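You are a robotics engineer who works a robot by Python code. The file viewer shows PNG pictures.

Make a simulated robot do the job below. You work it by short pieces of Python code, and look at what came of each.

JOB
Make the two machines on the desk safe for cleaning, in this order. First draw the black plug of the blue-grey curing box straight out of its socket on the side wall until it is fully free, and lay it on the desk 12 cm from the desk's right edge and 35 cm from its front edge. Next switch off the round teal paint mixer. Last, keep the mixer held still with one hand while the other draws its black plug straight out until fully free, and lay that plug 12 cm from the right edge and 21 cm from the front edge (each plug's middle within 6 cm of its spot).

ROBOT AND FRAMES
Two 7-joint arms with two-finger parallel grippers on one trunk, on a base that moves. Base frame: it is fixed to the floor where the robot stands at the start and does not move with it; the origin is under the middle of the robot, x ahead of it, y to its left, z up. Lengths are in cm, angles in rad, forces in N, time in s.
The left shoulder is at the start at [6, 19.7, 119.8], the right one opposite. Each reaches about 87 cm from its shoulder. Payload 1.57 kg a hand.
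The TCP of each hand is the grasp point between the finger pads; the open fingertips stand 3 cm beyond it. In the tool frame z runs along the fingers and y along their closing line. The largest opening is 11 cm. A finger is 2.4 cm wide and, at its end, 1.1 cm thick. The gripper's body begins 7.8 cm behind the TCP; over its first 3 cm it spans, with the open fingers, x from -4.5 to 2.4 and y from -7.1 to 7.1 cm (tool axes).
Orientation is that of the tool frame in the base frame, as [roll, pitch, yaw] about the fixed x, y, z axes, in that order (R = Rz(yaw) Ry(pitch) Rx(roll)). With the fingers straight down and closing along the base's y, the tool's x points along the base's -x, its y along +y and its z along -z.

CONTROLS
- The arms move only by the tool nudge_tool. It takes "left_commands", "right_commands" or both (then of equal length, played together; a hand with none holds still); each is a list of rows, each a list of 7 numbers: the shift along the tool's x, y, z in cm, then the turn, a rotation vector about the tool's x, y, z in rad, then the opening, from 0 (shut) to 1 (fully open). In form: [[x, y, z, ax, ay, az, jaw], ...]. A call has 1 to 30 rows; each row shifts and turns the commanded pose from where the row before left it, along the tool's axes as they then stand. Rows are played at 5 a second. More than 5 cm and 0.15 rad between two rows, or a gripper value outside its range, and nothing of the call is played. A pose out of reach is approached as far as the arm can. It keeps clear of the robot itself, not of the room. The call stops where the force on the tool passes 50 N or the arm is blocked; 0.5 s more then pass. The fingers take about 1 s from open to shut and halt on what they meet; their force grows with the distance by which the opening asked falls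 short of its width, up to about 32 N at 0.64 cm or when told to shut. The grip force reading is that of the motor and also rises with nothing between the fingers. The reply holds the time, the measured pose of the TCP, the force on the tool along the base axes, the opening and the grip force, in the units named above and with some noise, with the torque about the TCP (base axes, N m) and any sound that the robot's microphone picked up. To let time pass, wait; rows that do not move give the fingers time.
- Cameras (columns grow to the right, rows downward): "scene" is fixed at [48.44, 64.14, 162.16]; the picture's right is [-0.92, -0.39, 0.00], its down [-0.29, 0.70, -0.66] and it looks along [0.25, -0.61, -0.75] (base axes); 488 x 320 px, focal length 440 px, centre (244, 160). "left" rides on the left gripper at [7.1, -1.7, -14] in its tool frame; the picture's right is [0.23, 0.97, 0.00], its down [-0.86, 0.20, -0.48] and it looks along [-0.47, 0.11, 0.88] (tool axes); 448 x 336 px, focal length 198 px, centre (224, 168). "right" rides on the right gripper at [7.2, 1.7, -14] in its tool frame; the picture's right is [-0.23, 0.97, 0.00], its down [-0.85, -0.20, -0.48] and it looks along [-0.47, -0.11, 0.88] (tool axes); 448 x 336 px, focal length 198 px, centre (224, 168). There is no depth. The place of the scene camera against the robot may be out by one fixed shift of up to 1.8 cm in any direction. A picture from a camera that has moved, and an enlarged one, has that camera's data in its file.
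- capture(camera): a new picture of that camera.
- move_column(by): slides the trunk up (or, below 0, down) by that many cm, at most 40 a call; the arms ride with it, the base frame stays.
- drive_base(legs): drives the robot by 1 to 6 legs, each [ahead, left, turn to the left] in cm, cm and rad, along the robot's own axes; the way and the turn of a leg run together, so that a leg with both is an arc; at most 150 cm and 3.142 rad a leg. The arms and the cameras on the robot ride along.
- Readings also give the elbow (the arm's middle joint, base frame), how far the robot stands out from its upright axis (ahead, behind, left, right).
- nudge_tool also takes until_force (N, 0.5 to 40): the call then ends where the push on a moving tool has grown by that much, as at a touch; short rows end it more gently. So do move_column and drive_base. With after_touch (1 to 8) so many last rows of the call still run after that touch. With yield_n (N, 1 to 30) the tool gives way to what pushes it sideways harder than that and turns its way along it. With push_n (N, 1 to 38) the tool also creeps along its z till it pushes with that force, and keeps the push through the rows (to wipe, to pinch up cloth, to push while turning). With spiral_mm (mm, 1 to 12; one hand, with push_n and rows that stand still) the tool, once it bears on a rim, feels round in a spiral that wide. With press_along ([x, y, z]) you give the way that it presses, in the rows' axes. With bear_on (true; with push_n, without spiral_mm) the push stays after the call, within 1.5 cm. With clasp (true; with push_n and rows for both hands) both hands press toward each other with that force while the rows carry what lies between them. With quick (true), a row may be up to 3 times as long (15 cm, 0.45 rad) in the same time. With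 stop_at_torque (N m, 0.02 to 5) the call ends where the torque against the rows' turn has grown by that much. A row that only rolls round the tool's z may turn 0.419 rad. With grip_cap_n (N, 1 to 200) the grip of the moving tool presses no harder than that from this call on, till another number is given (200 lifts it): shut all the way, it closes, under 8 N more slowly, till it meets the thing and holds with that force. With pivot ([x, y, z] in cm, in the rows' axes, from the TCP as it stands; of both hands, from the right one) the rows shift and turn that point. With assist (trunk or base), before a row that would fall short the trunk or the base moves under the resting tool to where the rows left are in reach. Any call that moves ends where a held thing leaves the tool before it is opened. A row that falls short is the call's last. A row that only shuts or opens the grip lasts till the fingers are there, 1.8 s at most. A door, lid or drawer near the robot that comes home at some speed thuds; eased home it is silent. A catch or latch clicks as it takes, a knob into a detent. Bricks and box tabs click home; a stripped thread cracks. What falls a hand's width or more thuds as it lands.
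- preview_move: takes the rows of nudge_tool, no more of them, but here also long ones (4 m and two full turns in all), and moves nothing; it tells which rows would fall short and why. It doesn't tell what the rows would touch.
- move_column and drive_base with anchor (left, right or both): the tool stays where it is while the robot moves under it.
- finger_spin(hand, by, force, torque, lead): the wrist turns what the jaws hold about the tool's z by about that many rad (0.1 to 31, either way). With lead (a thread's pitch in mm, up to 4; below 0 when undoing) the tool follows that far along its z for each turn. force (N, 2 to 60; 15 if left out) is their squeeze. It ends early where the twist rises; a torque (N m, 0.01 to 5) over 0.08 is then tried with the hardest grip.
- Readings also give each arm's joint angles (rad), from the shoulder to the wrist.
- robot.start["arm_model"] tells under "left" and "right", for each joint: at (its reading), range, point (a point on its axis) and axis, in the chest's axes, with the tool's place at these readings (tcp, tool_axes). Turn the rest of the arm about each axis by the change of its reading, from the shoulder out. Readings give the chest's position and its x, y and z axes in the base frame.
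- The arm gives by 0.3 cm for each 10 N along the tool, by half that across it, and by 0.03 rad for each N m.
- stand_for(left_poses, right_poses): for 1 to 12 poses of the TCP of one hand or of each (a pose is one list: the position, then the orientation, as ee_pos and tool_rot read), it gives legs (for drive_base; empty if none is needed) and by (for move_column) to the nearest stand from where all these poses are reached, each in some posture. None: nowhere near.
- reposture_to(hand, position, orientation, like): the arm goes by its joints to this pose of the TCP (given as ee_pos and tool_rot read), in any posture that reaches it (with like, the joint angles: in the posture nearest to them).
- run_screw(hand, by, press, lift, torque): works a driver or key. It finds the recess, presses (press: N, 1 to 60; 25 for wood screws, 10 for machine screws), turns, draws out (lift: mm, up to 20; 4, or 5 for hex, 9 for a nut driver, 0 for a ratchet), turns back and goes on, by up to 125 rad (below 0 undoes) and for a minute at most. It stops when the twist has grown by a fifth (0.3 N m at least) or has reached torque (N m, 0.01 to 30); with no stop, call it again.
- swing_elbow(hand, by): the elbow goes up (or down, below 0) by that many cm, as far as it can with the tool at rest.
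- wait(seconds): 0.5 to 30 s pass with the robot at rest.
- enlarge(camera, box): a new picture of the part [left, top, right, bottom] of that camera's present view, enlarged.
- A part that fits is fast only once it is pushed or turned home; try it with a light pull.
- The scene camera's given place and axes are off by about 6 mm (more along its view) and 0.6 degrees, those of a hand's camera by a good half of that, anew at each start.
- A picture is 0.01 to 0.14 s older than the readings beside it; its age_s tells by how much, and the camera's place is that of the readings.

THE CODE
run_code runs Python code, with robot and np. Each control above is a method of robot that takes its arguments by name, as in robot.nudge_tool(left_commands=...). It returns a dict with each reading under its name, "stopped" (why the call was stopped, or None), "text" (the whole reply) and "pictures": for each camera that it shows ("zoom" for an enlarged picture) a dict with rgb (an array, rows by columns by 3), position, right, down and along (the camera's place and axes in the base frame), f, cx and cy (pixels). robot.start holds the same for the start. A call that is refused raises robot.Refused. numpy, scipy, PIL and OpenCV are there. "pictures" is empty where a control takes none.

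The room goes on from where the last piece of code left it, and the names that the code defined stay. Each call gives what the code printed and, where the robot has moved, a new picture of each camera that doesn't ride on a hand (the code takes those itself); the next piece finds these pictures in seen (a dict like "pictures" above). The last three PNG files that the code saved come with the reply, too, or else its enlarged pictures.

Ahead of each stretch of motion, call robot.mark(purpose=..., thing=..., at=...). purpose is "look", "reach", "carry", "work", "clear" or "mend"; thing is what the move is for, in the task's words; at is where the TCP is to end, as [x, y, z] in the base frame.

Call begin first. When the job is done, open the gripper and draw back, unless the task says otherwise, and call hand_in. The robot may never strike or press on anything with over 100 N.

Request:
begin()

```text
The code runs in /workdir/runs/start0.
clock: 0.0
left_ee_pos: [43.91, 36.67, 110.73]
left_tool_rot: [-3.141, 0.0, 3.141]
left_ft_force: [-0.3, -0.1, -0.1]
left_moment: [-0.01, -0.01, 0.01]
left_opening: 11.0
left_grip_force: 0.0
left_joint angles: [0.424, 0.314, 0.002, 1.803, 0.0, 1.023, -0.422]
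left_elbow: [17.83, 25.47, 148.45]
right_ee_pos: [37.16, -8.38, 107.49]
right_tool_rot: [3.141, -0.001, 3.14]
right_ft_force: [0.8, 0.3, -0.8]
right_moment: [-0.02, 0.01, -0.01]
right_opening: 10.98
right_grip_force: 0.1
right_joint angles: [-0.262, 0.133, 0.093, 2.173, -0.017, 0.836, 0.365]
right_elbow: [13.17, -17.38, 150.21]
trunk travel left (down, up): [-69.3, 29.7]
robot x, y, heading: [-0.13, -0.01, -0.0]
stands out: [49.0, 32.4, 43.9, 30.4]
chest position: [0.16, 0.17, 119.64]
chest axes: [[1.0, 0.0, -0.0017], [0.0, 1.0, -0.0009], [0.0017, 0.0009, 1.0]]
at 0 s; pictures: scene
```

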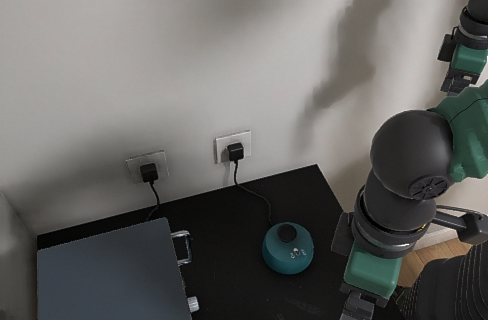

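```python
from PIL import Image
import json
print(robot.start.keys())
print(robot.start['arm_model'])
def save(p,name,scale=2):
    im=Image.fromarray(np.asarray(p['rgb']).astype(np.uint8))
    if scale!=1: im=im.resize((im.width*scale,im.height*scale),Image.LANCZOS)
    im.save(name)
P={}
for c in ['scene','left','right']:
    r=robot.capture(camera=c)
    p=r['pictures'][c]; P[c+'0']=p
    save(p,c+'0.png')
    print(c,{k:v for k,v in p.items() if k!='rgb'})
print(r['text'])
```

```text
dict_keys(['stopped', 'text', 'clock', 'left_ee_pos', 'left_tool_rot', 'left_ft_force', 'left_moment', 'left_opening', 'left_grip_force', 'left_joint angles', 'left_elbow', 'right_ee_pos', 'right_tool_rot', 'right_ft_force', 'right_moment', 'right_opening', 'right_grip_force', 'right_joint angles', 'right_elbow', 'trunk travel left (down, up)', 'robot x, y, heading', 'stands out', 'chest position', 'chest axes', 'pictures', 'arm_model'])
{'left': {'at': [0.42429, 0.31433, 0.00175, 1.8038, -0.00035, 1.02241, -0.42237], 'range': [[-2.25147, 2.25147], [-0.31416, 2.70526], [-2.56563, 2.56563], [0.03491, 2.56563], [-2.86234, 2.86234], [-2.00713, 2.00713], [-3.00197, 3.00197]], 'point': [[5.81, 19.62, -9.88], [5.79, 19.61, 0.12], [8.4, 20.79, 8.99], [17.57, 24.92, 28.59], [26.97, 29.15, 26.49], [43.38, 36.52, 15.58], [43.4, 36.53, 8.58]], 'axis': [[-0.0017, -0.0009, 1.0], [-0.4117, 0.9113, 0.0001], [-0.2801, -0.1264, -0.9516], [-0.4101, 0.912, -0.0004], [-0.7799, -0.3505, 0.5186], [-0.41, 0.9121, -0.0001], [-0.0028, -0.0011, 1.0]], 'slides': [False, False, False, False, False, False, False], 'tcp': [43.44, 36.55, -8.72], 'tool_axes': [[-1.0, 0.0, -0.0028], [0.0, 1.0, 0.0011], [0.0028, 0.0011, -1.0]]}, 'right': {'at': [-0.26128, 0.13212, 0.09303, 2.17346, -0.01658, 0.83601, 0.36442], 'range':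 [[-2.25147, 2.25147], [-0.31416, 2.70526], [-2.56563, 2.56563], [0.03491, 2.56563], [-2.86234, 2.86234], [-2.00713, 2.00713], [-3.00197, 3.00197]], 'point': [[5.81, -19.82, -9.91], [5.79, -19.83, 0.09], [6.96, -19.52, 9.33], [12.99, -17.58, 30.43], [22.1, -14.16, 26.45], [36.72, -8.58, 12.39], [36.74, -8.57, 5.39]], 'axis': [[0.0017, 0.0009, -1.0], [-0.2583, 0.9661, 0.0004], [0.1255, 0.0331, 0.9915], [-0.3462, 0.9381, 0.0125], [0.6949, 0.2653, -0.6684], [-0.3566, 0.9343, 0.0001], [0.0024, 0.0011, -1.0]], 'slides': [False, False, False, False, False, False, False], 'tcp': [36.78, -8.55, -11.91], 'tool_axes': [[-1.0, -0.0001, -0.0024], [-0.0001, 1.0, 0.0011], [0.0024, 0.0011, -1.0]]}}
scene {'position': array([ 48.44,  64.14, 162.16]), 'right': array([-0.9226, -0.3857,  0.    ]), 'down': array([-0.2908,  0.6955, -0.6571]), 'along': array([ 0.2534, -0.6062, -0.7538]), 'f': 439.6, 'cx': 244.0, 'cy': 160.0, 'age_s': 0.122}
left {'position': array([ 36.69,  35.05, 124.7 ]), 'right': array([-2.284e-01,  9.736e-01, -8.000e-04]), 'down': array([0.8554, 0.201 , 0.4773]), 'along': array([ 0.4648,  0.1083, -0.8788]), 'f': 198.4, 'cx': 224.0, 'cy': 168.0, 'age_s': 0.046}
right {'position': array([ 29.94,  -6.72, 121.7 ]), 'right': array([ 2.268e-01,  9.740e-01, -4.000e-04]), 'down': array([ 0.8554, -0.1989,  0.4782]), 'along': array([ 0.4658, -0.1088, -0.8782]), 'f': 198.4, 'cx': 224.0, 'cy': 168.0, 'age_s': 0.022}
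taken
at 0 s; pictures: scene0.png, left0.png, right0.png
```

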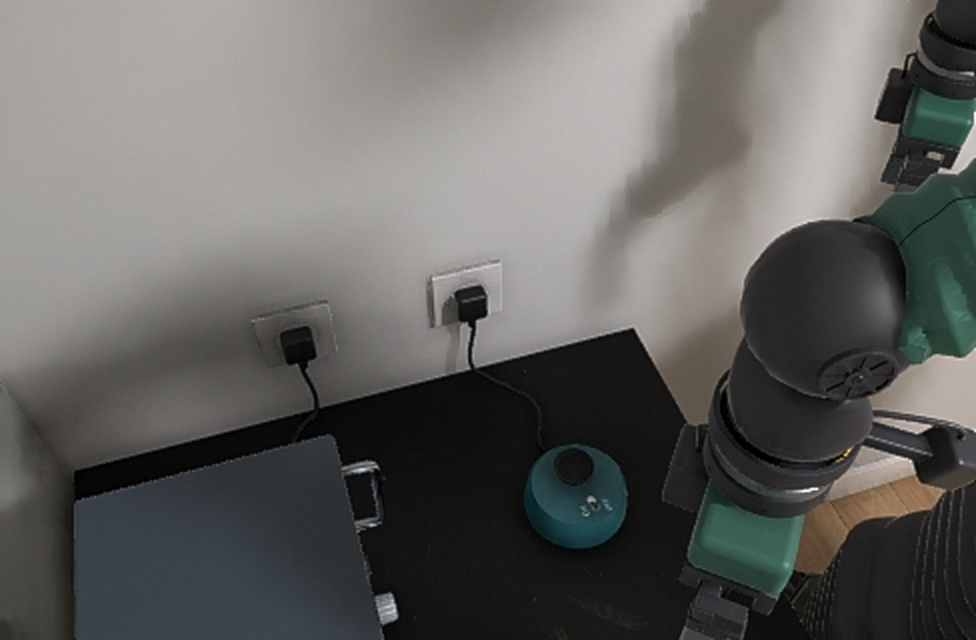

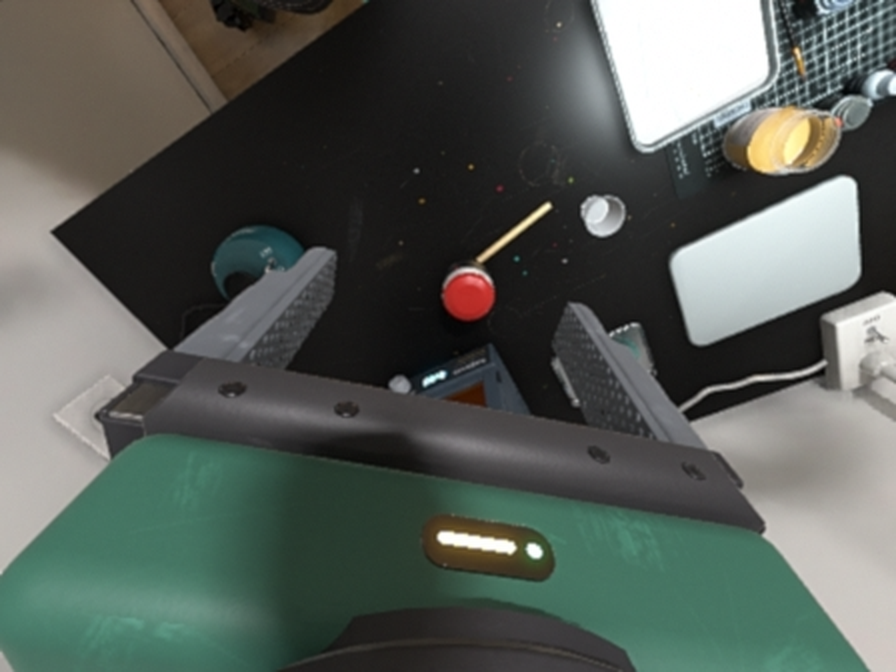

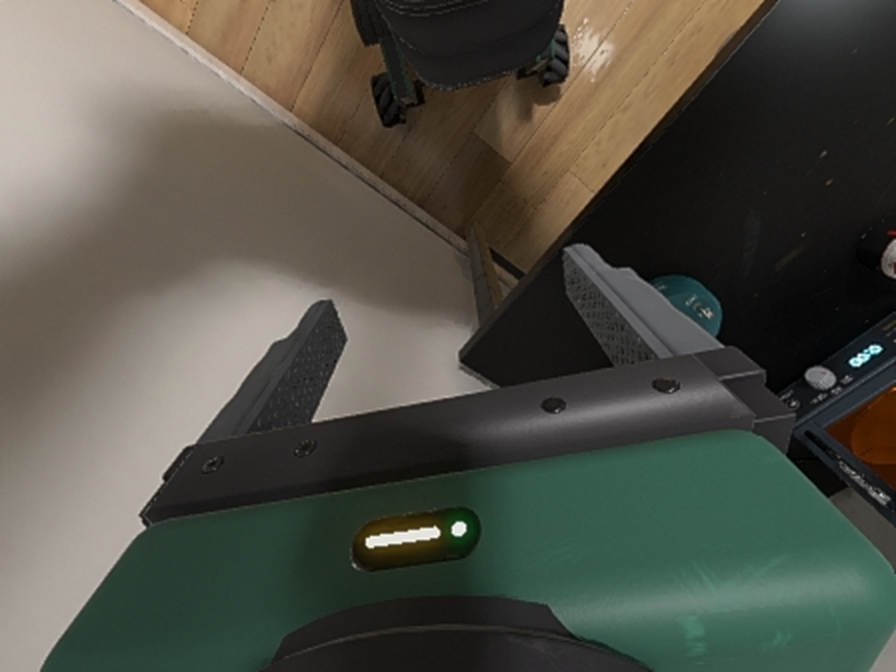

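```python
def enl(cam,box,name):
    r=robot.enlarge(camera=cam,box=box)
    p=r['pictures']['zoom']; P[name]=p
    save(p,name+'.png',1)
    print(name,p['rgb'].shape,{k:v for k,v in p.items() if k!='rgb'})
    return p
enl('scene',[110,130,190,210],'s_plug1')
enl('scene',[195,115,275,195],'s_plug2')
enl('scene',[248,208,328,288],'s_mixer')
```

```text
s_plug1 (320, 488, 3) {'position': array([ 48.44,  64.14, 162.16]), 'right': array([-0.9226, -0.3857,  0.    ]), 'down': array([-0.2908,  0.6955, -0.6571]), 'along': array([ 0.2534, -0.6062, -0.7538]), 'f': 1758.4, 'cx': 620.0, 'cy': 120.0, 'age_s': 0.122}
s_plug2 (320, 488, 3) {'position': array([ 48.44,  64.14, 162.16]), 'right': array([-0.9226, -0.3857,  0.    ]), 'down': array([-0.2908,  0.6955, -0.6571]), 'along': array([ 0.2534, -0.6062, -0.7538]), 'f': 1758.4, 'cx': 280.0, 'cy': 180.0, 'age_s': 0.122}
s_mixer (320, 488, 3) {'position': array([ 48.44,  64.14, 162.16]), 'right': array([-0.9226, -0.3857,  0.    ]), 'down': array([-0.2908,  0.6955, -0.6571]), 'along': array([ 0.2534, -0.6062, -0.7538]), 'f': 1758.4, 'cx': 68.0, 'cy': -192.0, 'age_s': 0.122}
at 0 s; pictures: s_plug1.png, s_plug2.png, s_mixer.png
```

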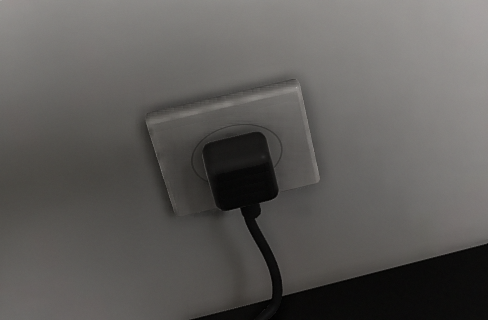

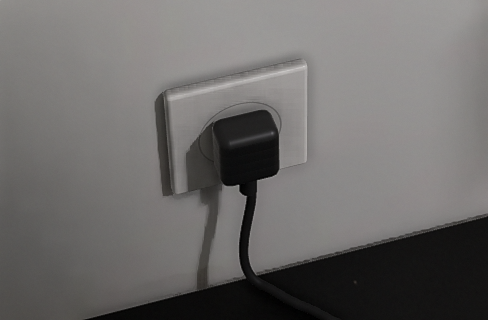

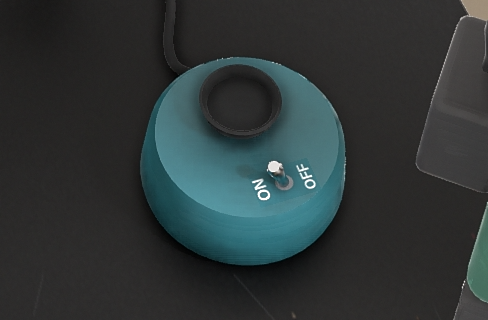

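```python
enl('left',[0,80,160,240],'l_a')
enl('right',[200,100,360,220],'r_a')
enl('right',[320,110,448,250],'r_b')
```

```text
l_a (336, 448, 3) {'position': array([ 36.69,  35.05, 124.7 ]), 'right': array([-2.284e-01,  9.736e-01, -8.000e-04]), 'down': array([0.8554, 0.201 , 0.4773]), 'along': array([ 0.4648,  0.1083, -0.8788]), 'f': 416.6, 'cx': 470.4, 'cy': 184.8, 'age_s': 0.046}
r_a (336, 448, 3) {'position': array([ 29.94,  -6.72, 121.7 ]), 'right': array([ 2.268e-01,  9.740e-01, -4.000e-04]), 'down': array([ 0.8554, -0.1989,  0.4782]), 'along': array([ 0.4658, -0.1088, -0.8782]), 'f': 555.4, 'cx': 67.2, 'cy': 190.4, 'age_s': 0.022}
r_b (336, 448, 3) {'position': array([ 29.94,  -6.72, 121.7 ]), 'right': array([ 2.268e-01,  9.740e-01, -4.000e-04]), 'down': array([ 0.8554, -0.1989,  0.4782]), 'along': array([ 0.4658, -0.1088, -0.8782]), 'f': 476.1, 'cx': -89.6, 'cy': 139.2, 'age_s': 0.022}
at 0 s; pictures: l_a.png, r_a.png, r_b.png
```

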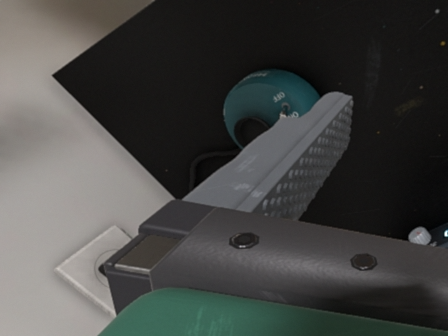

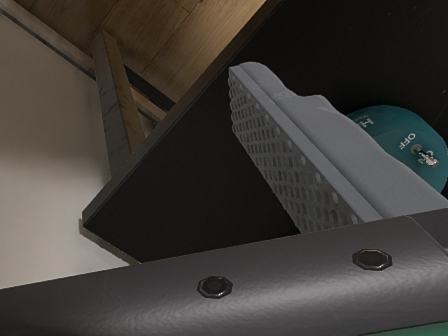

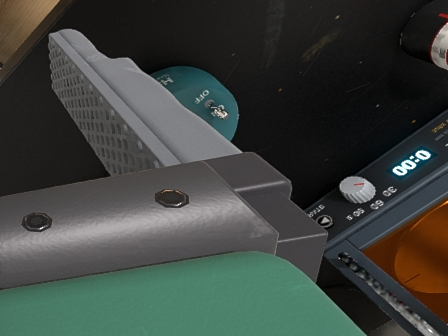

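```python
np.set_printoptions(precision=2,suppress=True,linewidth=150)
def ray(p,u,v):
    d=np.array(p['along'])+np.array(p['right'])*(u-p['cx'])/p['f']+np.array(p['down'])*(v-p['cy'])/p['f']
    return np.array(p['position'],float),d/np.linalg.norm(d)
def proj(p,X):
    d=np.array(X,float)-p['position']; z=d@p['along']
    return np.array([p['cx']+p['f']*(d@p['right'])/z,p['cy']+p['f']*(d@p['down'])/z])
def tri(*obs):
    A=np.zeros((3,3));b=np.zeros(3);rs=[]
    for p,u,v in obs:
        o,d=ray(p,u,v);M=np.eye(3)-np.outer(d,d);A+=M;b+=M@o;rs.append((o,M))
    X=np.linalg.solve(A,b)
    return X,np.array([np.linalg.norm(M@(X-o)) for o,M in rs])
def onz(p,u,v,z):
    o,d=ray(p,u,v);return o+d*(z-o[2])/d[2]
print('corner',tri((P['scene0'],317,164.3),(P['l_a'],52.5,74.5),(P['r_a'],84,226)))
print('corner hands',tri((P['l_a'],52.5,74.5),(P['r_a'],84,226)))
print('toggle base',tri((P['s_mixer'],283,183),(P['l_a'],285,108),(P['r_a'],417,150)))
print('toggle tip',tri((P['s_mixer'],274,166),(P['r_a'],432,160)))
print('knob',tri((P['scene0'],197,303),(P['l_a'],419,234),(P['r_b'],354,187)))
enl('scene',[280,140,360,220],'s_corner')
enl('scene',[0,180,210,320],'s_box')
enl('left',[90,0,448,230],'l_b')
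```

```text
corner (array([ 59.85, -11.89,  74.2 ]), array([0.58, 0.64, 0.29]))
corner hands (array([ 60.4 , -12.04,  73.21]), array([0.24, 0.24]))
toggle base (array([55.75, 17.62, 79.09]), array([0.36, 0.42, 0.27]))
toggle tip (array([55.99, 17.66, 80.86]), array([0.38, 0.38]))
knob (array([70.83, 35.08, 77.47]), array([0.56, 0.66, 0.26]))
s_corner (320, 488, 3) {'position': array([ 48.44,  64.14, 162.16]), 'right': array([-0.92, -0.39,  0.  ]), 'down': array([-0.29,  0.7 , -0.66]), 'along': array([ 0.25, -0.61, -0.75]), 'f': 1758.4, 'cx': -60.0, 'cy': 80.0, 'age_s': 0.122}
s_box (320, 488, 3) {'position': array([ 48.44,  64.14, 162.16]), 'right': array([-0.92, -0.39,  0.  ]), 'down': array([-0.29,  0.7 , -0.66]), 'along': array([ 0.25, -0.61, -0.75]), 'f': 1004.8, 'cx': 557.7, 'cy': -45.7, 'age_s': 0.122}
l_b (336, 448, 3) {'position': array([ 36.69,  35.05, 124.7 ]), 'right': array([-0.23,  0.97, -0.  ]), 'down': array([0.86, 0.2 , 0.48]), 'along': array([ 0.46,  0.11, -0.88]), 'f': 248.2, 'cx': 167.7, 'cy': 210.2, 'age_s': 0.046}
at 0 s; pictures: s_corner.png, s_box.png, l_b.png
```

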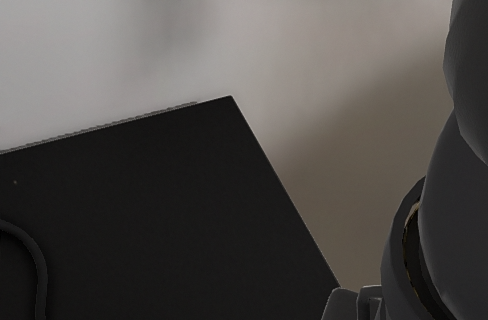

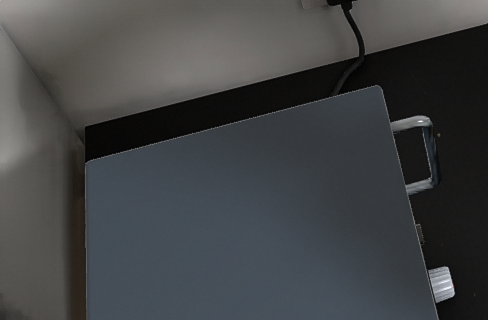

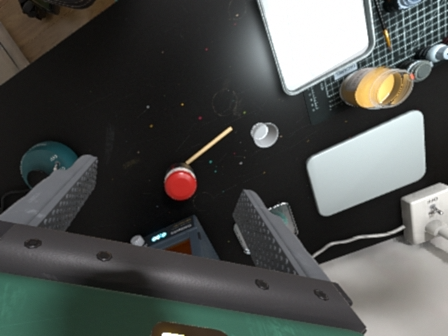

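```python
for z in [73,74,75]:
    print('z',z)
    c=onz(P['s_corner'],231.5,95.5,z); b=onz(P['s_box'],85.5,126,z); f=onz(P['s_corner'],339,286,z)
    print(' scene corner',c,'back',b,'front',f,'len',np.linalg.norm(b-c),'ang',np.degrees(np.arctan2(*(b-c)[1::-1])),np.degrees(np.arctan2(*(f-c)[1::-1])))
    c=onz(P['l_a'],52.5,74.5,z); b=onz(P['l_a'],176,199,z); f=onz(P['left0'],184,0,z)
    print(' left corner',c,'back',b,'front',f,'ang',np.degrees(np.arctan2(*(b-c)[1::-1])),np.degrees(np.arctan2(*(f-c)[1::-1])))
    c=onz(P['r_a'],84,226,z);  f=onz(P['right0'],390,0,z)
    print(' right corner',c,'front',f,'ang',np.degrees(np.arctan2(*(f-c)[1::-1])))
def enh(cam,box,name,g=0.5,scale=2):
    r=robot.enlarge(camera=cam,box=box)
    p=r['pictures']['zoom']; P[name]=p
    a=(255*(np.asarray(p['rgb'])/255.)**g).astype(np.uint8)
    im=Image.fromarray(a); im=im.resize((im.width*scale,im.height*scale),Image.LANCZOS); im.save(name+'.png')
    return p
enh('scene',[110,142,190,196],'s_p1')
enh('scene',[195,122,275,176],'s_p2')
enh('left',[10,175,80,230],'l_p2',0.8)
```

```text
z 73
 scene corner [ 59.93 -13.8   73.  ] back [114.05  32.63  73.  ] front [49.51 -1.57 73.  ] len 71.30281864442381 ang 40.62879235740722 130.41786263638542
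 left corner [ 60.75 -12.39  73.  ] back [76.    0.69 73.  ] front [28.09 24.64 73.  ] ang 40.61976820849512 131.41523425697804
 right corner [ 60.25 -12.01  73.  ] front [27.33 26.46 73.  ] ang 130.54898084398044
z 74
 scene corner [ 59.8  -12.93  74.  ] back [113.31  32.98  74.  ] front [49.5  -0.83 74.  ] len 70.50310107326607 ang 40.62879235740722 130.4178626363854
 left corner [ 60.29 -11.47  74.  ] back [75.24  1.35 74.  ] front [28.25 24.85 74.  ] ang 40.61976820849507 131.41523425697804
 right corner [ 59.63 -11.9   74.  ] front [27.38 25.78 74.  ] ang 130.54898084398044
z 75
 scene corner [ 59.67 -12.05  75.  ] back [112.57  33.34  75.  ] front [49.49 -0.09 75.  ] len 69.70338350210834 ang 40.62879235740722 130.4178626363854
 left corner [ 59.82 -10.55  75.  ] back [74.48  2.02 75.  ] front [28.42 25.05 75.  ] ang 40.619768208495074 131.41523425697804
 right corner [ 59.   -11.79  75.  ] front [27.44 25.1  75.  ] ang 130.54898084398044
at 0 s; pictures: s_p1.png, s_p2.png, l_p2.png
```

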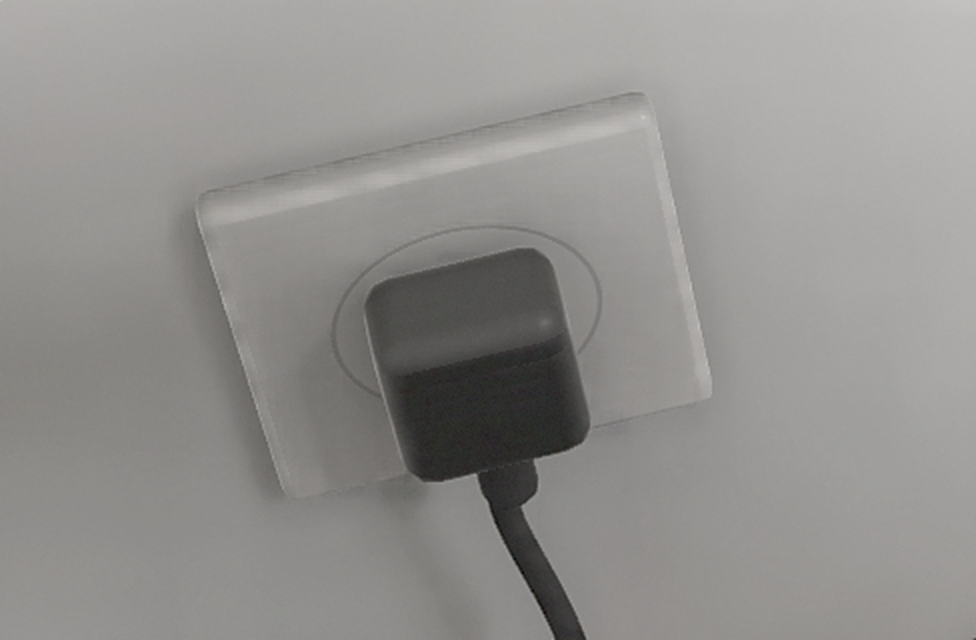

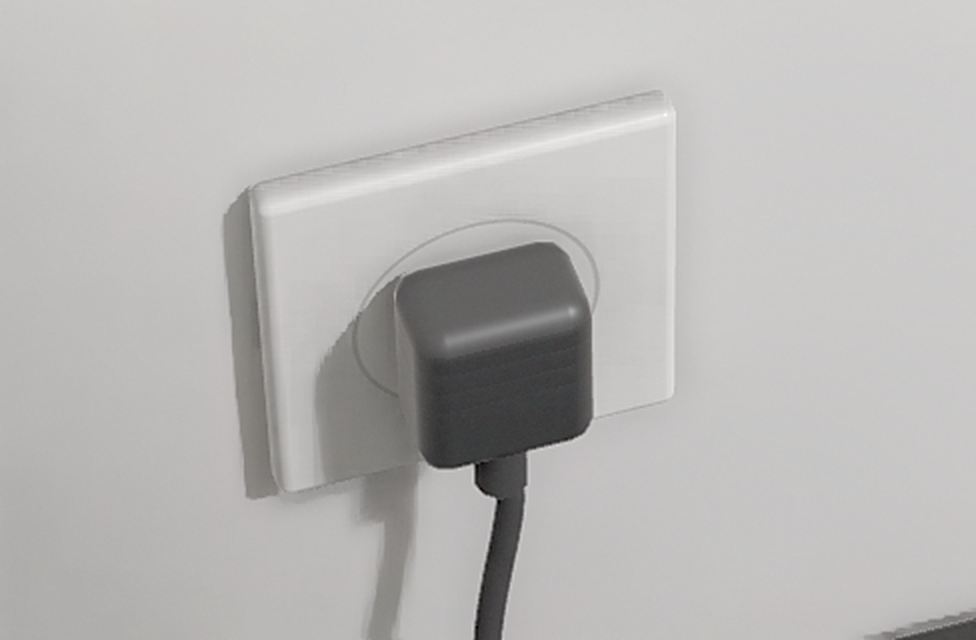

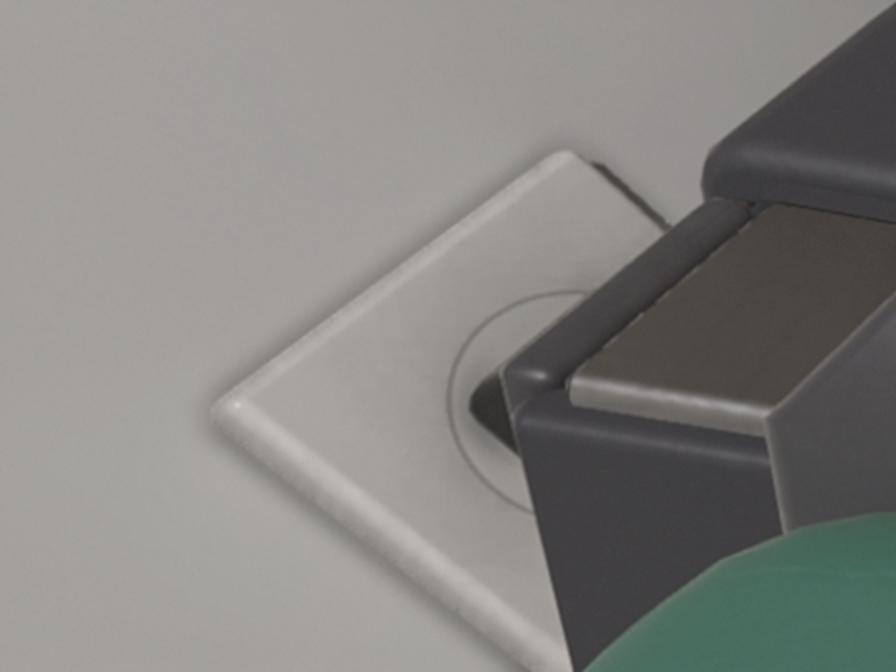

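```python
th=np.radians(40.6)
U=np.array([np.cos(th),np.sin(th),0]);V=np.array([-np.sin(th),np.cos(th),0]);Z=np.array([0,0,1.])
C=np.array([60.0,-11.8,0]);D=np.stack([U,V,Z],1)
def toD(X): return D.T@(np.array(X,float)-C)
def toB(x): return C+D@np.array(x,float)
def onv(p,u,v,vv):
    o,d=ray(p,u,v);return toD(o+d*(vv-(o-C)@V)/(d@V))
def onu(p,u,v,uu):
    o,d=ray(p,u,v);return toD(o+d*(uu-(o-C)@U)/(d@U))
def trD(*o):
    X,e=tri(*o);return toD(X),e
print('corner',trD((P['s_corner'],231.5,95.5),(P['l_a'],52.5,74.5)))
print('sock2 top front',trD((P['s_p2'],665/2,114/2),(P['l_p2'],236/2,405/2)))
print('sock2 bottom front',trD((P['s_p2'],668/2,398/2),(P['l_p2'],574/2,156/2)))
for vv in [0,1]:
  print('vv',vv)
  for n,pts in [('s_p2',[(665,114),(668,398),(265,210),(288,492),(476,312),(470,253)]),('s_p1',[(645,117),(705,397),(207,222),(292,497),(467,317),(455,260)])]:
    print(n,[onv(P[n],a/2,b/2,vv) for a,b in pts])
for vv in [2,2.5,3,3.5]:
  print('plug face',vv)
  for n,pts in [('s_p2',[(425,355),(590,320),(425,470),(590,432)]),('s_p1',[(385,375),(568,335),(415,485),(590,442)])]:
    print(n,[onv(P[n],a/2,b/2,vv) for a,b in pts])
print('toggle',toD([55.75,17.62,79.09]),toD([55.99,17.66,80.86]),'knob',toD([70.83,35.08,77.47]))
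print('robot',toD([0,0,0]),'shoulders',toD([6,19.7,119.8]),toD([6,-19.7,119.8]),'tcp',toD(robot.start['left_ee_pos']),toD(robot.start['right_ee_pos']))
for z in [85,88,90,92,95,98]:
    print('box top',z,toD(onz(P['s_box'],382,85,z)),toD(onz(P['s_box'],85,162,z)),toD(onz(P['s_box'],437,319,z)))
for z in [79,79.5]:
    print('mixer top',[toD(onz(P['s_mixer'],a,b,z)) for a,b in [(155,135),(339,135),(245,57),(248,217),(261,188),(306,176),(283,183)]])
print('red jar',toD(onz(P['left0'],234,147,80)),'cup',toD(onz(P['left0'],301,107,76)))
```

```text
corner (array([ 0.45,  1.16, 75.76]), array([0.57, 0.57]))
sock2 top front (array([18.  , -1.15, 90.86]), array([0.51, 0.51]))
sock2 bottom front (array([18.03, -0.47, 83.38]), array([0.51, 0.51]))
vv 0
s_p2 [array([18.18,  0.  , 92.68]), array([18.03,  0.  , 84.61]), array([25.97, -0.  , 92.58]), array([25.89, -0.  , 84.56]), array([21.97,  0.  , 88.46]), array([22.05,  0.  , 90.14])]
s_p1 [array([37.68,  0.  , 92.6 ]), array([37.64, -0.  , 84.59]), array([45.54, -0.  , 92.5 ]), array([45.53,  0.  , 84.59]), array([41.58,  0.  , 88.43]), array([41.54,  0.  , 90.03])]
vv 1
s_p2 [array([18.53,  1.  , 93.74]), array([18.38,  1.  , 85.8 ]), array([26.19,  1.  , 93.65]), array([26.12,  1.  , 85.75]), array([22.25,  1.  , 89.59]), array([22.34,  1.  , 91.25])]
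s_p1 [array([37.72,  1.  , 93.66]), array([37.68,  1.  , 85.78]), array([45.46,  1.  , 93.57]), array([45.46,  1.  , 85.78]), array([41.57,  1.  , 89.56]), array([41.53,  1.  , 91.13])]
plug face 2
s_p2 [array([23.55,  2.  , 89.87]), array([20.31,  2.  , 89.75]), array([23.64,  2.  , 86.61]), array([20.31,  2.  , 86.55])]
s_p1 [array([43.2 ,  2.  , 89.67]), array([39.9 ,  2.  , 89.57]), array([43.21,  2.  , 86.47]), array([39.96,  2.  , 86.49])]
plug face 2.5
s_p2 [array([23.69,  2.5 , 90.44]), array([20.47,  2.5 , 90.32]), array([23.77,  2.5 , 87.21]), array([20.47,  2.5 , 87.15])]
s_p1 [array([43.18,  2.5 , 90.24]), array([39.91,  2.5 , 90.15]), array([43.19,  2.5 , 87.07]), array([39.96,  2.5 , 87.09])]
plug face 3
s_p2 [array([23.82,  3.  , 91.02]), array([20.63,  3.  , 90.9 ]), array([23.9 ,  3.  , 87.81]), array([20.63,  3.  , 87.75])]
s_p1 [array([43.16,  3.  , 90.82]), array([39.91,  3.  , 90.72]), array([43.17,  3.  , 87.67]), array([39.97,  3.  , 87.68])]
plug face 3.5
s_p2 [array([23.96,  3.5 , 91.59]), array([20.79,  3.5 , 91.47]), array([24.04,  3.5 , 88.41]), array([20.79,  3.5 , 88.35])]
s_p1 [array([43.14,  3.5 , 91.39]), array([39.92,  3.5 , 91.3 ]), array([43.15,  3.5 , 88.27]), array([39.97,  3.5 , 88.28])]
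toggle [15.92 25.1  79.09] [16.13 24.98 80.86] knob [38.73 28.55 77.47]
robot [-37.88  48.01   0.  ] shoulders [-20.5   59.06 119.8 ] [-46.14  29.14 119.8 ] tcp [ 19.33  47.27 110.73] [-15.12  17.46 107.49]
box top 85 [40.13 11.34 85.  ] [66.09 11.27 85.  ] [40.36 33.94 85.  ]
box top 88 [40.15 13.43 88.  ] [65.1  13.37 88.  ] [40.37 35.16 88.  ]
box top 90 [40.16 14.83 90.  ] [64.44 14.76 90.  ] [40.38 35.97 90.  ]
box top 92 [40.18 16.22 92.  ] [63.79 16.16 92.  ] [40.38 36.78 92.  ]
box top 95 [40.2  18.32 95.  ] [62.8  18.26 95.  ] [40.39 37.99 95.  ]
box top 98 [40.22 20.41 98.  ] [61.81 20.35 98.  ] [40.41 39.2  98.  ]
mixer top [array([21.08, 19.94, 79.  ]), array([11.63, 23.  , 79.  ]), array([14.61, 16.8 , 79.  ]), array([18.12, 26.03, 79.  ]), array([16.84, 24.67, 79.  ]), array([14.3 , 24.74, 79.  ]), array([15.62, 24.75, 79.  ])]
mixer top [array([21.2 , 20.21, 79.5 ]), array([11.8 , 23.25, 79.5 ]), array([14.77, 17.1 , 79.5 ]), array([18.25, 26.27, 79.5 ]), array([16.98, 24.91, 79.5 ]), array([14.46, 24.99, 79.5 ]), array([15.77, 25.  , 79.5 ])]
red jar [30.3  44.36 80.  ] cup [29.98 62.54 76.  ]
at 0 s; pictures: none, as the robot has not moved
```

```python
enh('right',[150,0,330,135],'r_base',0.6)
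enh('scene',[330,190,488,320],'s_base',0.5)
enh('left',[180,150,300,230],'l_box',0.7)
```

```text
at 0 s; pictures: r_base.png, s_base.png, l_box.png
```

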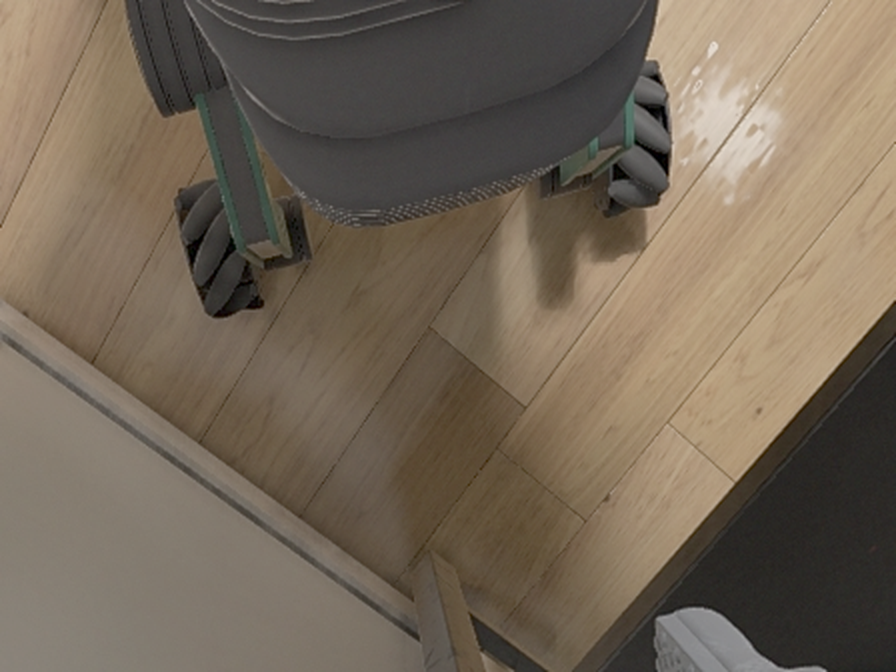

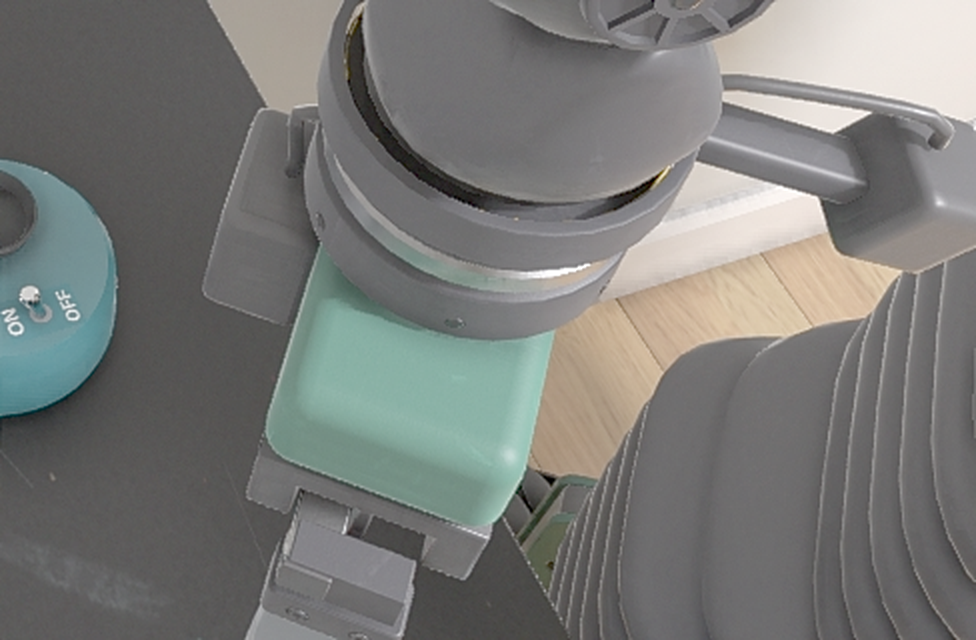

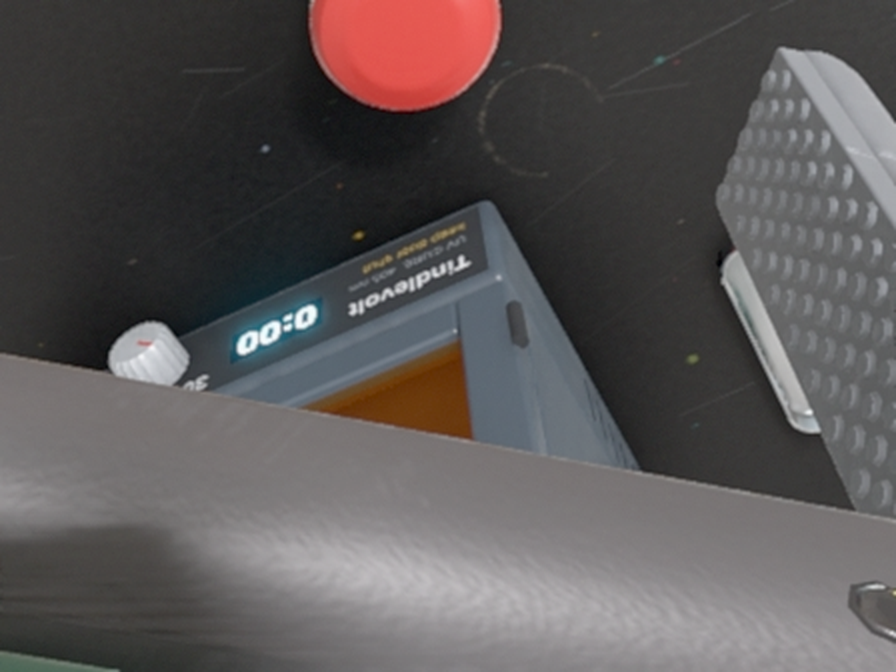

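```python
for z in [0,7,30,40,50,60,70,74,80,90]:
    print(z,'col(right cam)',onz(P['r_base'],450/2,205/2,z),onz(P['r_base'],450/2,120/2,z),'wheel R',onz(P['r_base'],215/2,317/2,z),'wheel L',onz(P['r_base'],660/2,205/2,z),'scene',onz(P['s_base'],600/2,480/2,z))
print('wall foot',toD(onz(P['r_base'],0,300/2,0)),toD(onz(P['r_base'],400/2,582/2,0)))
print('box left bottom',toD(onz(P['l_box'],487/2,200/2,74.5)),toD(onz(P['l_box'],190/2,335/2,74.5)))
enh('right',[370,150,448,260],'r_box',0.6)
enh('scene',[140,205,220,320],'s_box2',0.6)
enh('scene',[250,220,330,276],'s_mix2',0.7)
```

```text
0 col(right cam) [23.54  3.44  0.  ] [16.44  4.8   0.  ] wheel R [ 27.87 -23.48   0.  ] wheel L [28.5  24.73  0.  ] scene [ 17.07 -30.57   0.  ]
7 col(right cam) [23.91  2.86  7.  ] [17.22  4.14  7.  ] wheel R [ 27.99 -22.51   7.  ] wheel L [28.58 22.92  7.  ] scene [ 18.42 -26.49   7.  ]
30 col(right cam) [25.12  0.94 30.  ] [19.77  1.96 30.  ] wheel R [ 28.38 -19.35  30.  ] wheel L [28.85 16.98 30.  ] scene [ 22.87 -13.05  30.  ]
40 col(right cam) [25.64  0.1  40.  ] [20.88  1.01 40.  ] wheel R [ 28.55 -17.97  40.  ] wheel L [28.97 14.39 40.  ] scene [24.8  -7.21 40.  ]
50 col(right cam) [26.17 -0.73 50.  ] [21.99  0.07 50.  ] wheel R [ 28.72 -16.59  50.  ] wheel L [29.09 11.81 50.  ] scene [26.74 -1.37 50.  ]
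60 col(right cam) [26.69 -1.57 60.  ] [23.09 -0.88 60.  ] wheel R [ 28.89 -15.22  60.  ] wheel L [29.21  9.23 60.  ] scene [28.67  4.47 60.  ]
70 col(right cam) [27.22 -2.4  70.  ] [24.2  -1.83 70.  ] wheel R [ 29.06 -13.84  70.  ] wheel L [29.33  6.64 70.  ] scene [30.61 10.31 70.  ]
74 col(right cam) [27.43 -2.74 74.  ] [24.65 -2.2  74.  ] wheel R [ 29.13 -13.29  74.  ] wheel L [29.37  5.61 74.  ] scene [31.38 12.65 74.  ]
80 col(right cam) [27.75 -3.24 80.  ] [25.31 -2.77 80.  ] wheel R [ 29.23 -12.46  80.  ] wheel L [29.45  4.06 80.  ] scene [32.54 16.15 80.  ]
90 col(right cam) [28.27 -4.07 90.  ] [26.42 -3.72 90.  ] wheel R [ 29.4  -11.08  90.  ] wheel L [29.56  1.47 90.  ] scene [34.48 21.99 90.  ]
wall foot [-51.64  -0.36   0.  ] [1.72 0.98 0.  ]
box left bottom [40.92 43.07 74.5 ] [41.12 29.6  74.5 ]
at 0 s; pictures: r_box.png, s_box2.png, s_mix2.png
```

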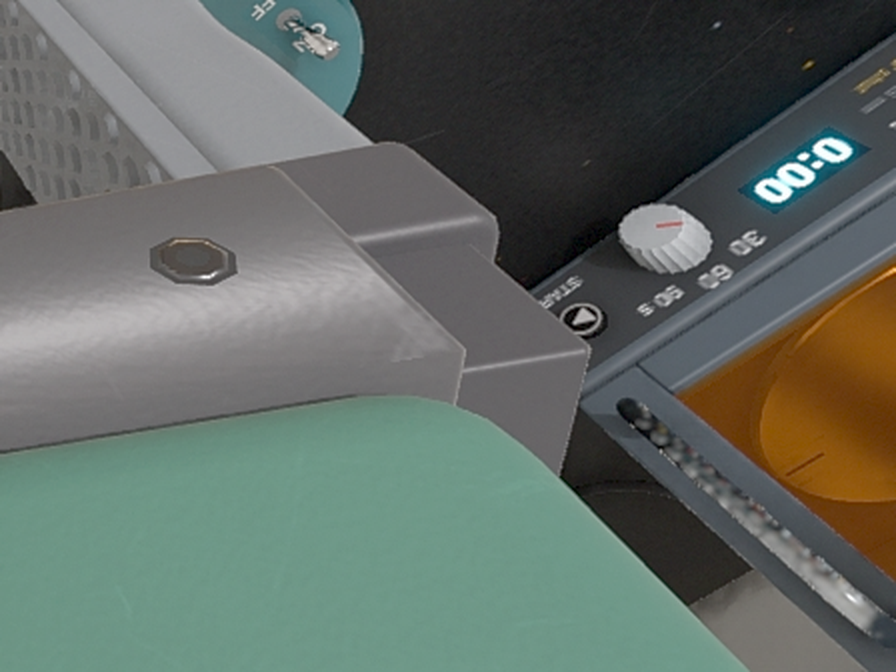

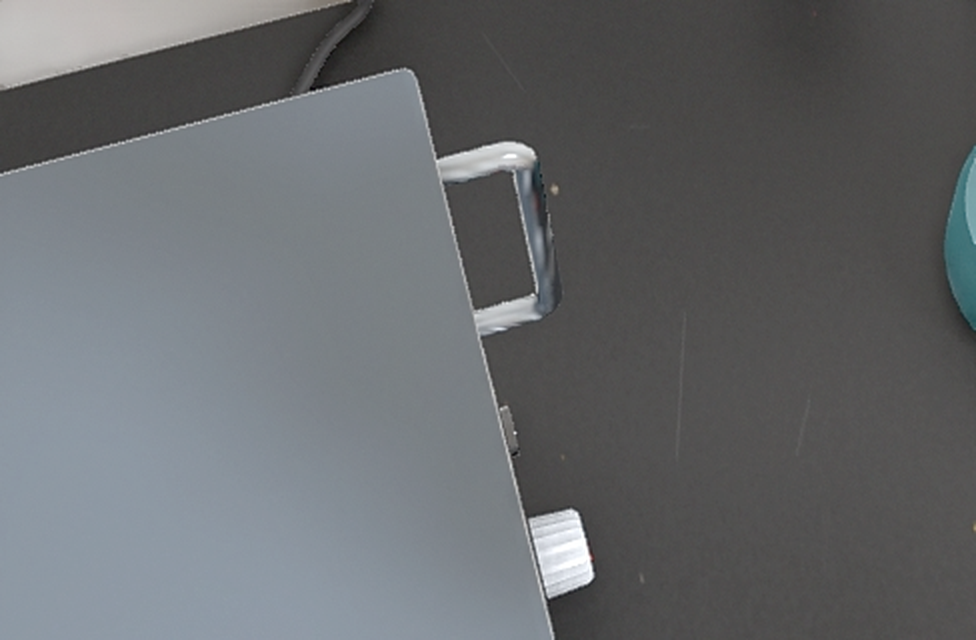

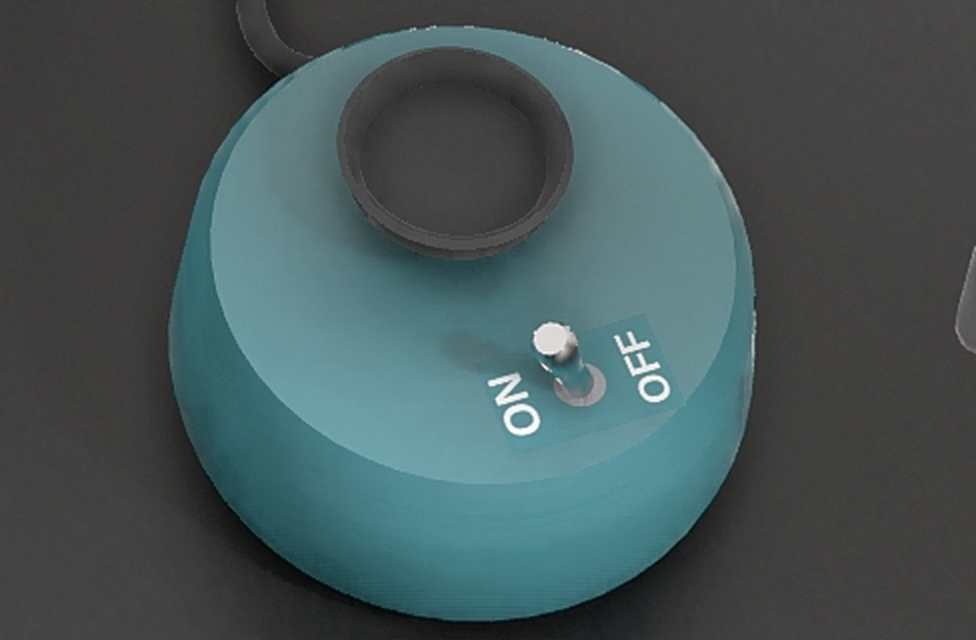

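```python
from scipy.optimize import least_squares
from scipy.spatial.transform import Rotation as Rot, Slerp
def circ(pts):
    pts=np.array(pts)[:,:2]
    r=least_squares(lambda x:np.linalg.norm(pts-x[:2],axis=1)-x[2],[*pts.mean(0),3]);return r.x,np.abs(r.fun).max()
p=P['s_mix2']
top=[(211,235),(232,330),(290,410),(380,468),(490,484),(600,460),(690,385),(736,270),(712,170),(600,62),(450,27),(320,58),(245,130)]
bot=[(169,340),(190,440),(260,540),(370,603),(480,621),(600,595),(700,510),(745,410)]
cup=[(338,140),(370,215),(460,250),(540,220),(573,155),(540,80),(450,46),(375,72)]
for z in [79,80]:print('top',z,circ([toD(onz(p,a/2,b/2,z)) for a,b in top]))
for z in [74,75,76]:print('bot',z,circ([toD(onz(p,a/2,b/2,z)) for a,b in bot]))
for z in [81,82,83]:print('cup',z,circ([toD(onz(p,a/2,b/2,z)) for a,b in cup]))
print('box right edge',onu(P['r_box'],582/2,405/2,40.5),onu(P['r_box'],750/2,660/2,40.5))
print('handle low',trD((P['r_box'],630/2,410/2),(P['s_box2'],545/2,305/2)))
print('handle top',trD((P['r_box'],865/2,615/2),(P['s_box2'],525/2,158/2)))
def xz(p,a,b):
    o,d=ray(p,a/2,b/2);return o[[0,2]],d[[0,2]],o,d
for s,r_ in [((620,560),(450,187)),((700,560),(450,120)),((817,560),(400,22)),((842,560),(400,8))]:
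    o1,d1,O1,D1=xz(P['s_base'],*s);o2,d2,O2,D2=xz(P['r_base'],*r_)
    t=np.linalg.solve(np.stack([d1,-d2],1),o2-o1);print('crease',O1+D1*t[0],O2+D2*t[1])
print('floor seen',[toD(onz(P['right0'],a,b,0)) for a,b in [(262,132),(380,0),(290,0),(60,0),(170,0)]])
AM=robot.start['arm_model']
def fk(side,q):
    m=AM[side];R=np.eye(3);t=np.zeros(3);pts=[]
    for i in range(7):
        a=np.array(m['axis'][i]);pt=np.array(m['point'][i]);pts.append(R@pt+t)
        Ri=Rot.from_rotvec(a/np.linalg.norm(a)*(q[i]-m['at'][i])).as_matrix()
        t=R@(pt-Ri@pt)+t;R=R@Ri
    return R@np.array(m['tcp'])+t,R@np.array(m['tool_axes']).T,np.array(pts)
def toolR(az,tilt,cam_up):
    # desk-frame: fingers point along azimuth az (deg), tilt from straight down (deg)
    h=np.array([np.cos(np.radians(az)),np.sin(np.radians(az)),0]);t=np.radians(tilt)
    z=h*np.sin(t)-Z*np.cos(t);x=(h*np.cos(t)+Z*np.sin(t))*(1 if cam_up else -1)
    return np.stack([x,np.cross(z,x),z],1)
def pose(pd,Rd): return [float(a) for a in list(toB(pd))+list(Rot.from_matrix(D@Rd).as_euler('xyz'))]
Rp=toolR(-90,35,True);Rv=toolR(-90,0,True)
plugs=[pose([41.6,2.8,89.5],Rp),pose([41.6,7,89.5],Rp),pose([35,12,78],Rv),pose([22,2.8,89.5],Rp),pose([21,12,78],Rv)]
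r=robot.stand_for(left_poses=plugs,right_poses=[pose([15,22,81],toolR(-20,45,False))]);print(r['text'])
r=robot.stand_for(right_poses=plugs,left_poses=[pose([15,22,81],toolR(-45,45,False))]);print(r['text'])
```

```text
top 79 (array([16.38, 21.42,  4.94]), np.float64(0.10583187022741392))
top 80 (array([16.67, 21.95,  4.88]), np.float64(0.10455924072166134))
bot 74 (array([16.11, 20.97,  5.66]), np.float64(0.06123973691431228))
bot 75 (array([16.38, 21.47,  5.59]), np.float64(0.06054509382132878))
bot 76 (array([16.66, 21.97,  5.53]), np.float64(0.059850450731897986))
cup 81 (array([16.45, 20.38,  2.2 ]), np.float64(0.04411350140092685))
cup 82 (array([16.75, 20.93,  2.17]), np.float64(0.04356996390590506))
cup 83 (array([17.05, 21.49,  2.15]), np.float64(0.04302642638773646))
box right edge [40.5  21.1  80.52] [40.5  18.47 91.89]
handle low (array([37.71, 22.1 , 83.86]), array([0.24, 0.24]))
handle top (array([37.51, 22.19, 93.89]), array([0.13, 0.13]))
crease [25.35  3.63 51.45] [25.35 -0.68 51.45]
crease [22.72  4.92 56.65] [22.72 -0.56 56.65]
crease [19.32  6.65 63.53] [19.32 -2.77 63.53]
crease [19.8   9.21 68.65] [19.8  -3.02 68.65]
floor seen [array([23.72,  5.27,  0.  ]), array([25.65, 87.8 ,  0.  ]), array([-9.02, 62.34,  0.  ]), array([-97.67,  -2.74,   0.  ]), array([-55.27,  28.39,   0.  ])]
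legs: [[15.0, 15.0, 0.0], [0.0, 0.0, -0.524]]
by: -10.0
legs: [[22.5, 0.0, 0.0], [0.0, 0.0, 1.047]]
by: 0.0
at 0 s; pictures: scene
```

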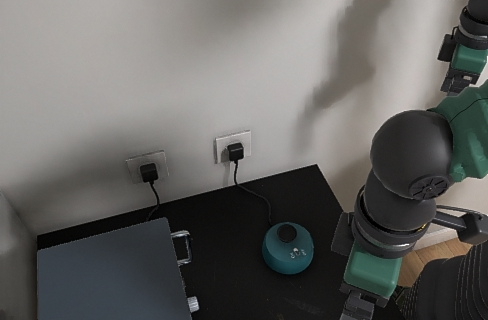

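```python
S=dict(robot.start)
def upd(r):
    for k,v in r.items():
        if k not in('pictures',): S[k]=v
    return r
def cur(side):
    return toD(S[side+'_ee_pos']),D.T@Rot.from_euler('xyz',S[side+'_tool_rot']).as_matrix()
def rows_from(poses,jaws):
    out=[]
    for (p0,R0),(p1,R1),j in zip(poses[:-1],poses[1:],jaws):
        out.append([float(a) for a in list(R0.T@(np.array(p1)-p0))+list(Rot.from_matrix(R0.T@R1).as_rotvec())+[j]])
    return out
Rz=lambda a:Rot.from_euler('z',a,degrees=True).as_matrix()
c0=toD([-0.13,-0.01,0]);c1=np.array([-24.5,43.5,0]);dphi=-19.4
def equiv(p,R): return c0+Rz(-dphi)@(np.array(p,float)-c1),Rz(-dphi)@R
L=[([36,14,103],toolR(-160,15,True)),([41.6,7.4,96],Rp),([41.6,2.5,89.5],Rp),([41.6,7,89.5],Rp),([35,12,78],Rv),([30,15,90],Rv),([14.8,25,88],Rv),([12.6,25,83.3],Rv),([22,7.4,96],Rp),([22,2.5,89.5],Rp),([22,7,89.5],Rp),([22,11.5,78],Rv)]
Rh=toolR(-15,50,False)
Rr=[cur('right')]*8+[([10,23,85],Rh)]+[([15,22,80.5],Rh)]*3
lp=[cur('left')]+[equiv(*a) for a in L];rp=[cur('right')]+[equiv(*a) for a in Rr]
r=robot.preview_move(left_commands=rows_from(lp,[.6]*12),right_commands=rows_from(rp,[1]*12));print(r['text'])
```

```text
right hand would fall short: row 10, 11, 12 (row 10: the arm would meet the robot's body; short by 6.7 cm and 0.0 rad; the last pose is in reach with the trunk moved by 5.0 cm; with assist the robot looks for a place from which the rows are in reach)
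at 0 s; pictures: scene
```

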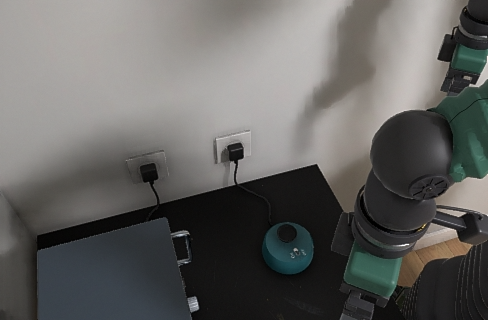

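```python
for cc,dp in [((-24.5,43.5),-19.4),((-27,43.5),-19.4),((-26,43.5),-16)]:
    c1=np.array([*cc,0]);dphi=dp
    lp=[cur('left')]+[equiv(*a) for a in L]
    for az,t in [(-15,50),(-15,40),(-15,30),(0,50),(0,40),(10,45),(-30,30)]:
        Rh=toolR(az,t,False);tip=np.array([16.3,21.5,78.2]);ph=tip-2.3*Rh[:,2]
        Rr=[cur('right')]*8+[(ph+[-4,0,6],Rh)]+[(ph,Rh)]*3
        rp=[cur('right')]+[equiv(*a) for a in Rr]
        r=robot.preview_move(left_commands=rows_from(lp,[.6]*12),right_commands=rows_from(rp,[1]*12));print(cc,dp,az,t,r['text'][:140])
```

```text
(-24.5, 43.5) -19.4 -15 50 right hand would fall short: row 10, 11, 12 (row 10: joint 5 at its end (1 is at the shoulder); short by 6.6 cm and 0.0 rad; the last pose i
(-24.5, 43.5) -19.4 -15 40 every row is in reach
(-24.5, 43.5) -19.4 -15 30 every row is in reach
(-24.5, 43.5) -19.4 0 50 right hand would fall short: row 9, 10, 11, 12 (row 9: the arm would meet the robot's body; short by 0.7 cm and 0.017 rad; another posture o
(-24.5, 43.5) -19.4 0 40 every row is in reach
(-24.5, 43.5) -19.4 10 45 every row is in reach
(-24.5, 43.5) -19.4 -30 30 every row is in reach
(-27, 43.5) -19.4 -15 50 right hand would fall short: row 10, 11, 12 (row 10: the arm would meet the robot's body; short by 1.2 cm and 0.0 rad; the last pose is in r
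(-27, 43.5) -19.4 -15 40 every row is in reach
(-27, 43.5) -19.4 -15 30 every row is in reach
(-27, 43.5) -19.4 0 50 right hand would fall short: row 10, 11, 12 (row 10: the arm would meet the robot's body; short by 6.5 cm and 0.0 rad; another posture of th
(-27, 43.5) -19.4 0 40 every row is in reach
(-27, 43.5) -19.4 10 45 every row is in reach
(-27, 43.5) -19.4 -30 30 every row is in reach
(-26, 43.5) -16 -15 50 right hand would fall short: row 10, 11, 12 (row 10: the arm would meet the robot's body; short by 3.2 cm and 0.0 rad; another posture of th
(-26, 43.5) -16 -15 40 left hand would fall short: row 10 (row 10: the arm would meet the other arm; short by 6.2 cm and 0.0 rad; another posture of the arm reache
(-26, 43.5) -16 -15 30 every row is in reach
(-26, 43.5) -16 0 50 right hand would fall short: row 9, 10, 11, 12 (row 9: joint 5 at its end (1 is at the shoulder); short by 0.8 cm and 0.035 rad; another pos
(-26, 43.5) -16 0 40 every row is in reach
(-26, 43.5) -16 10 45 every row is in reach
(-26, 43.5) -16 -30 30 every row is in reach
at 0 s; pictures: scene
```

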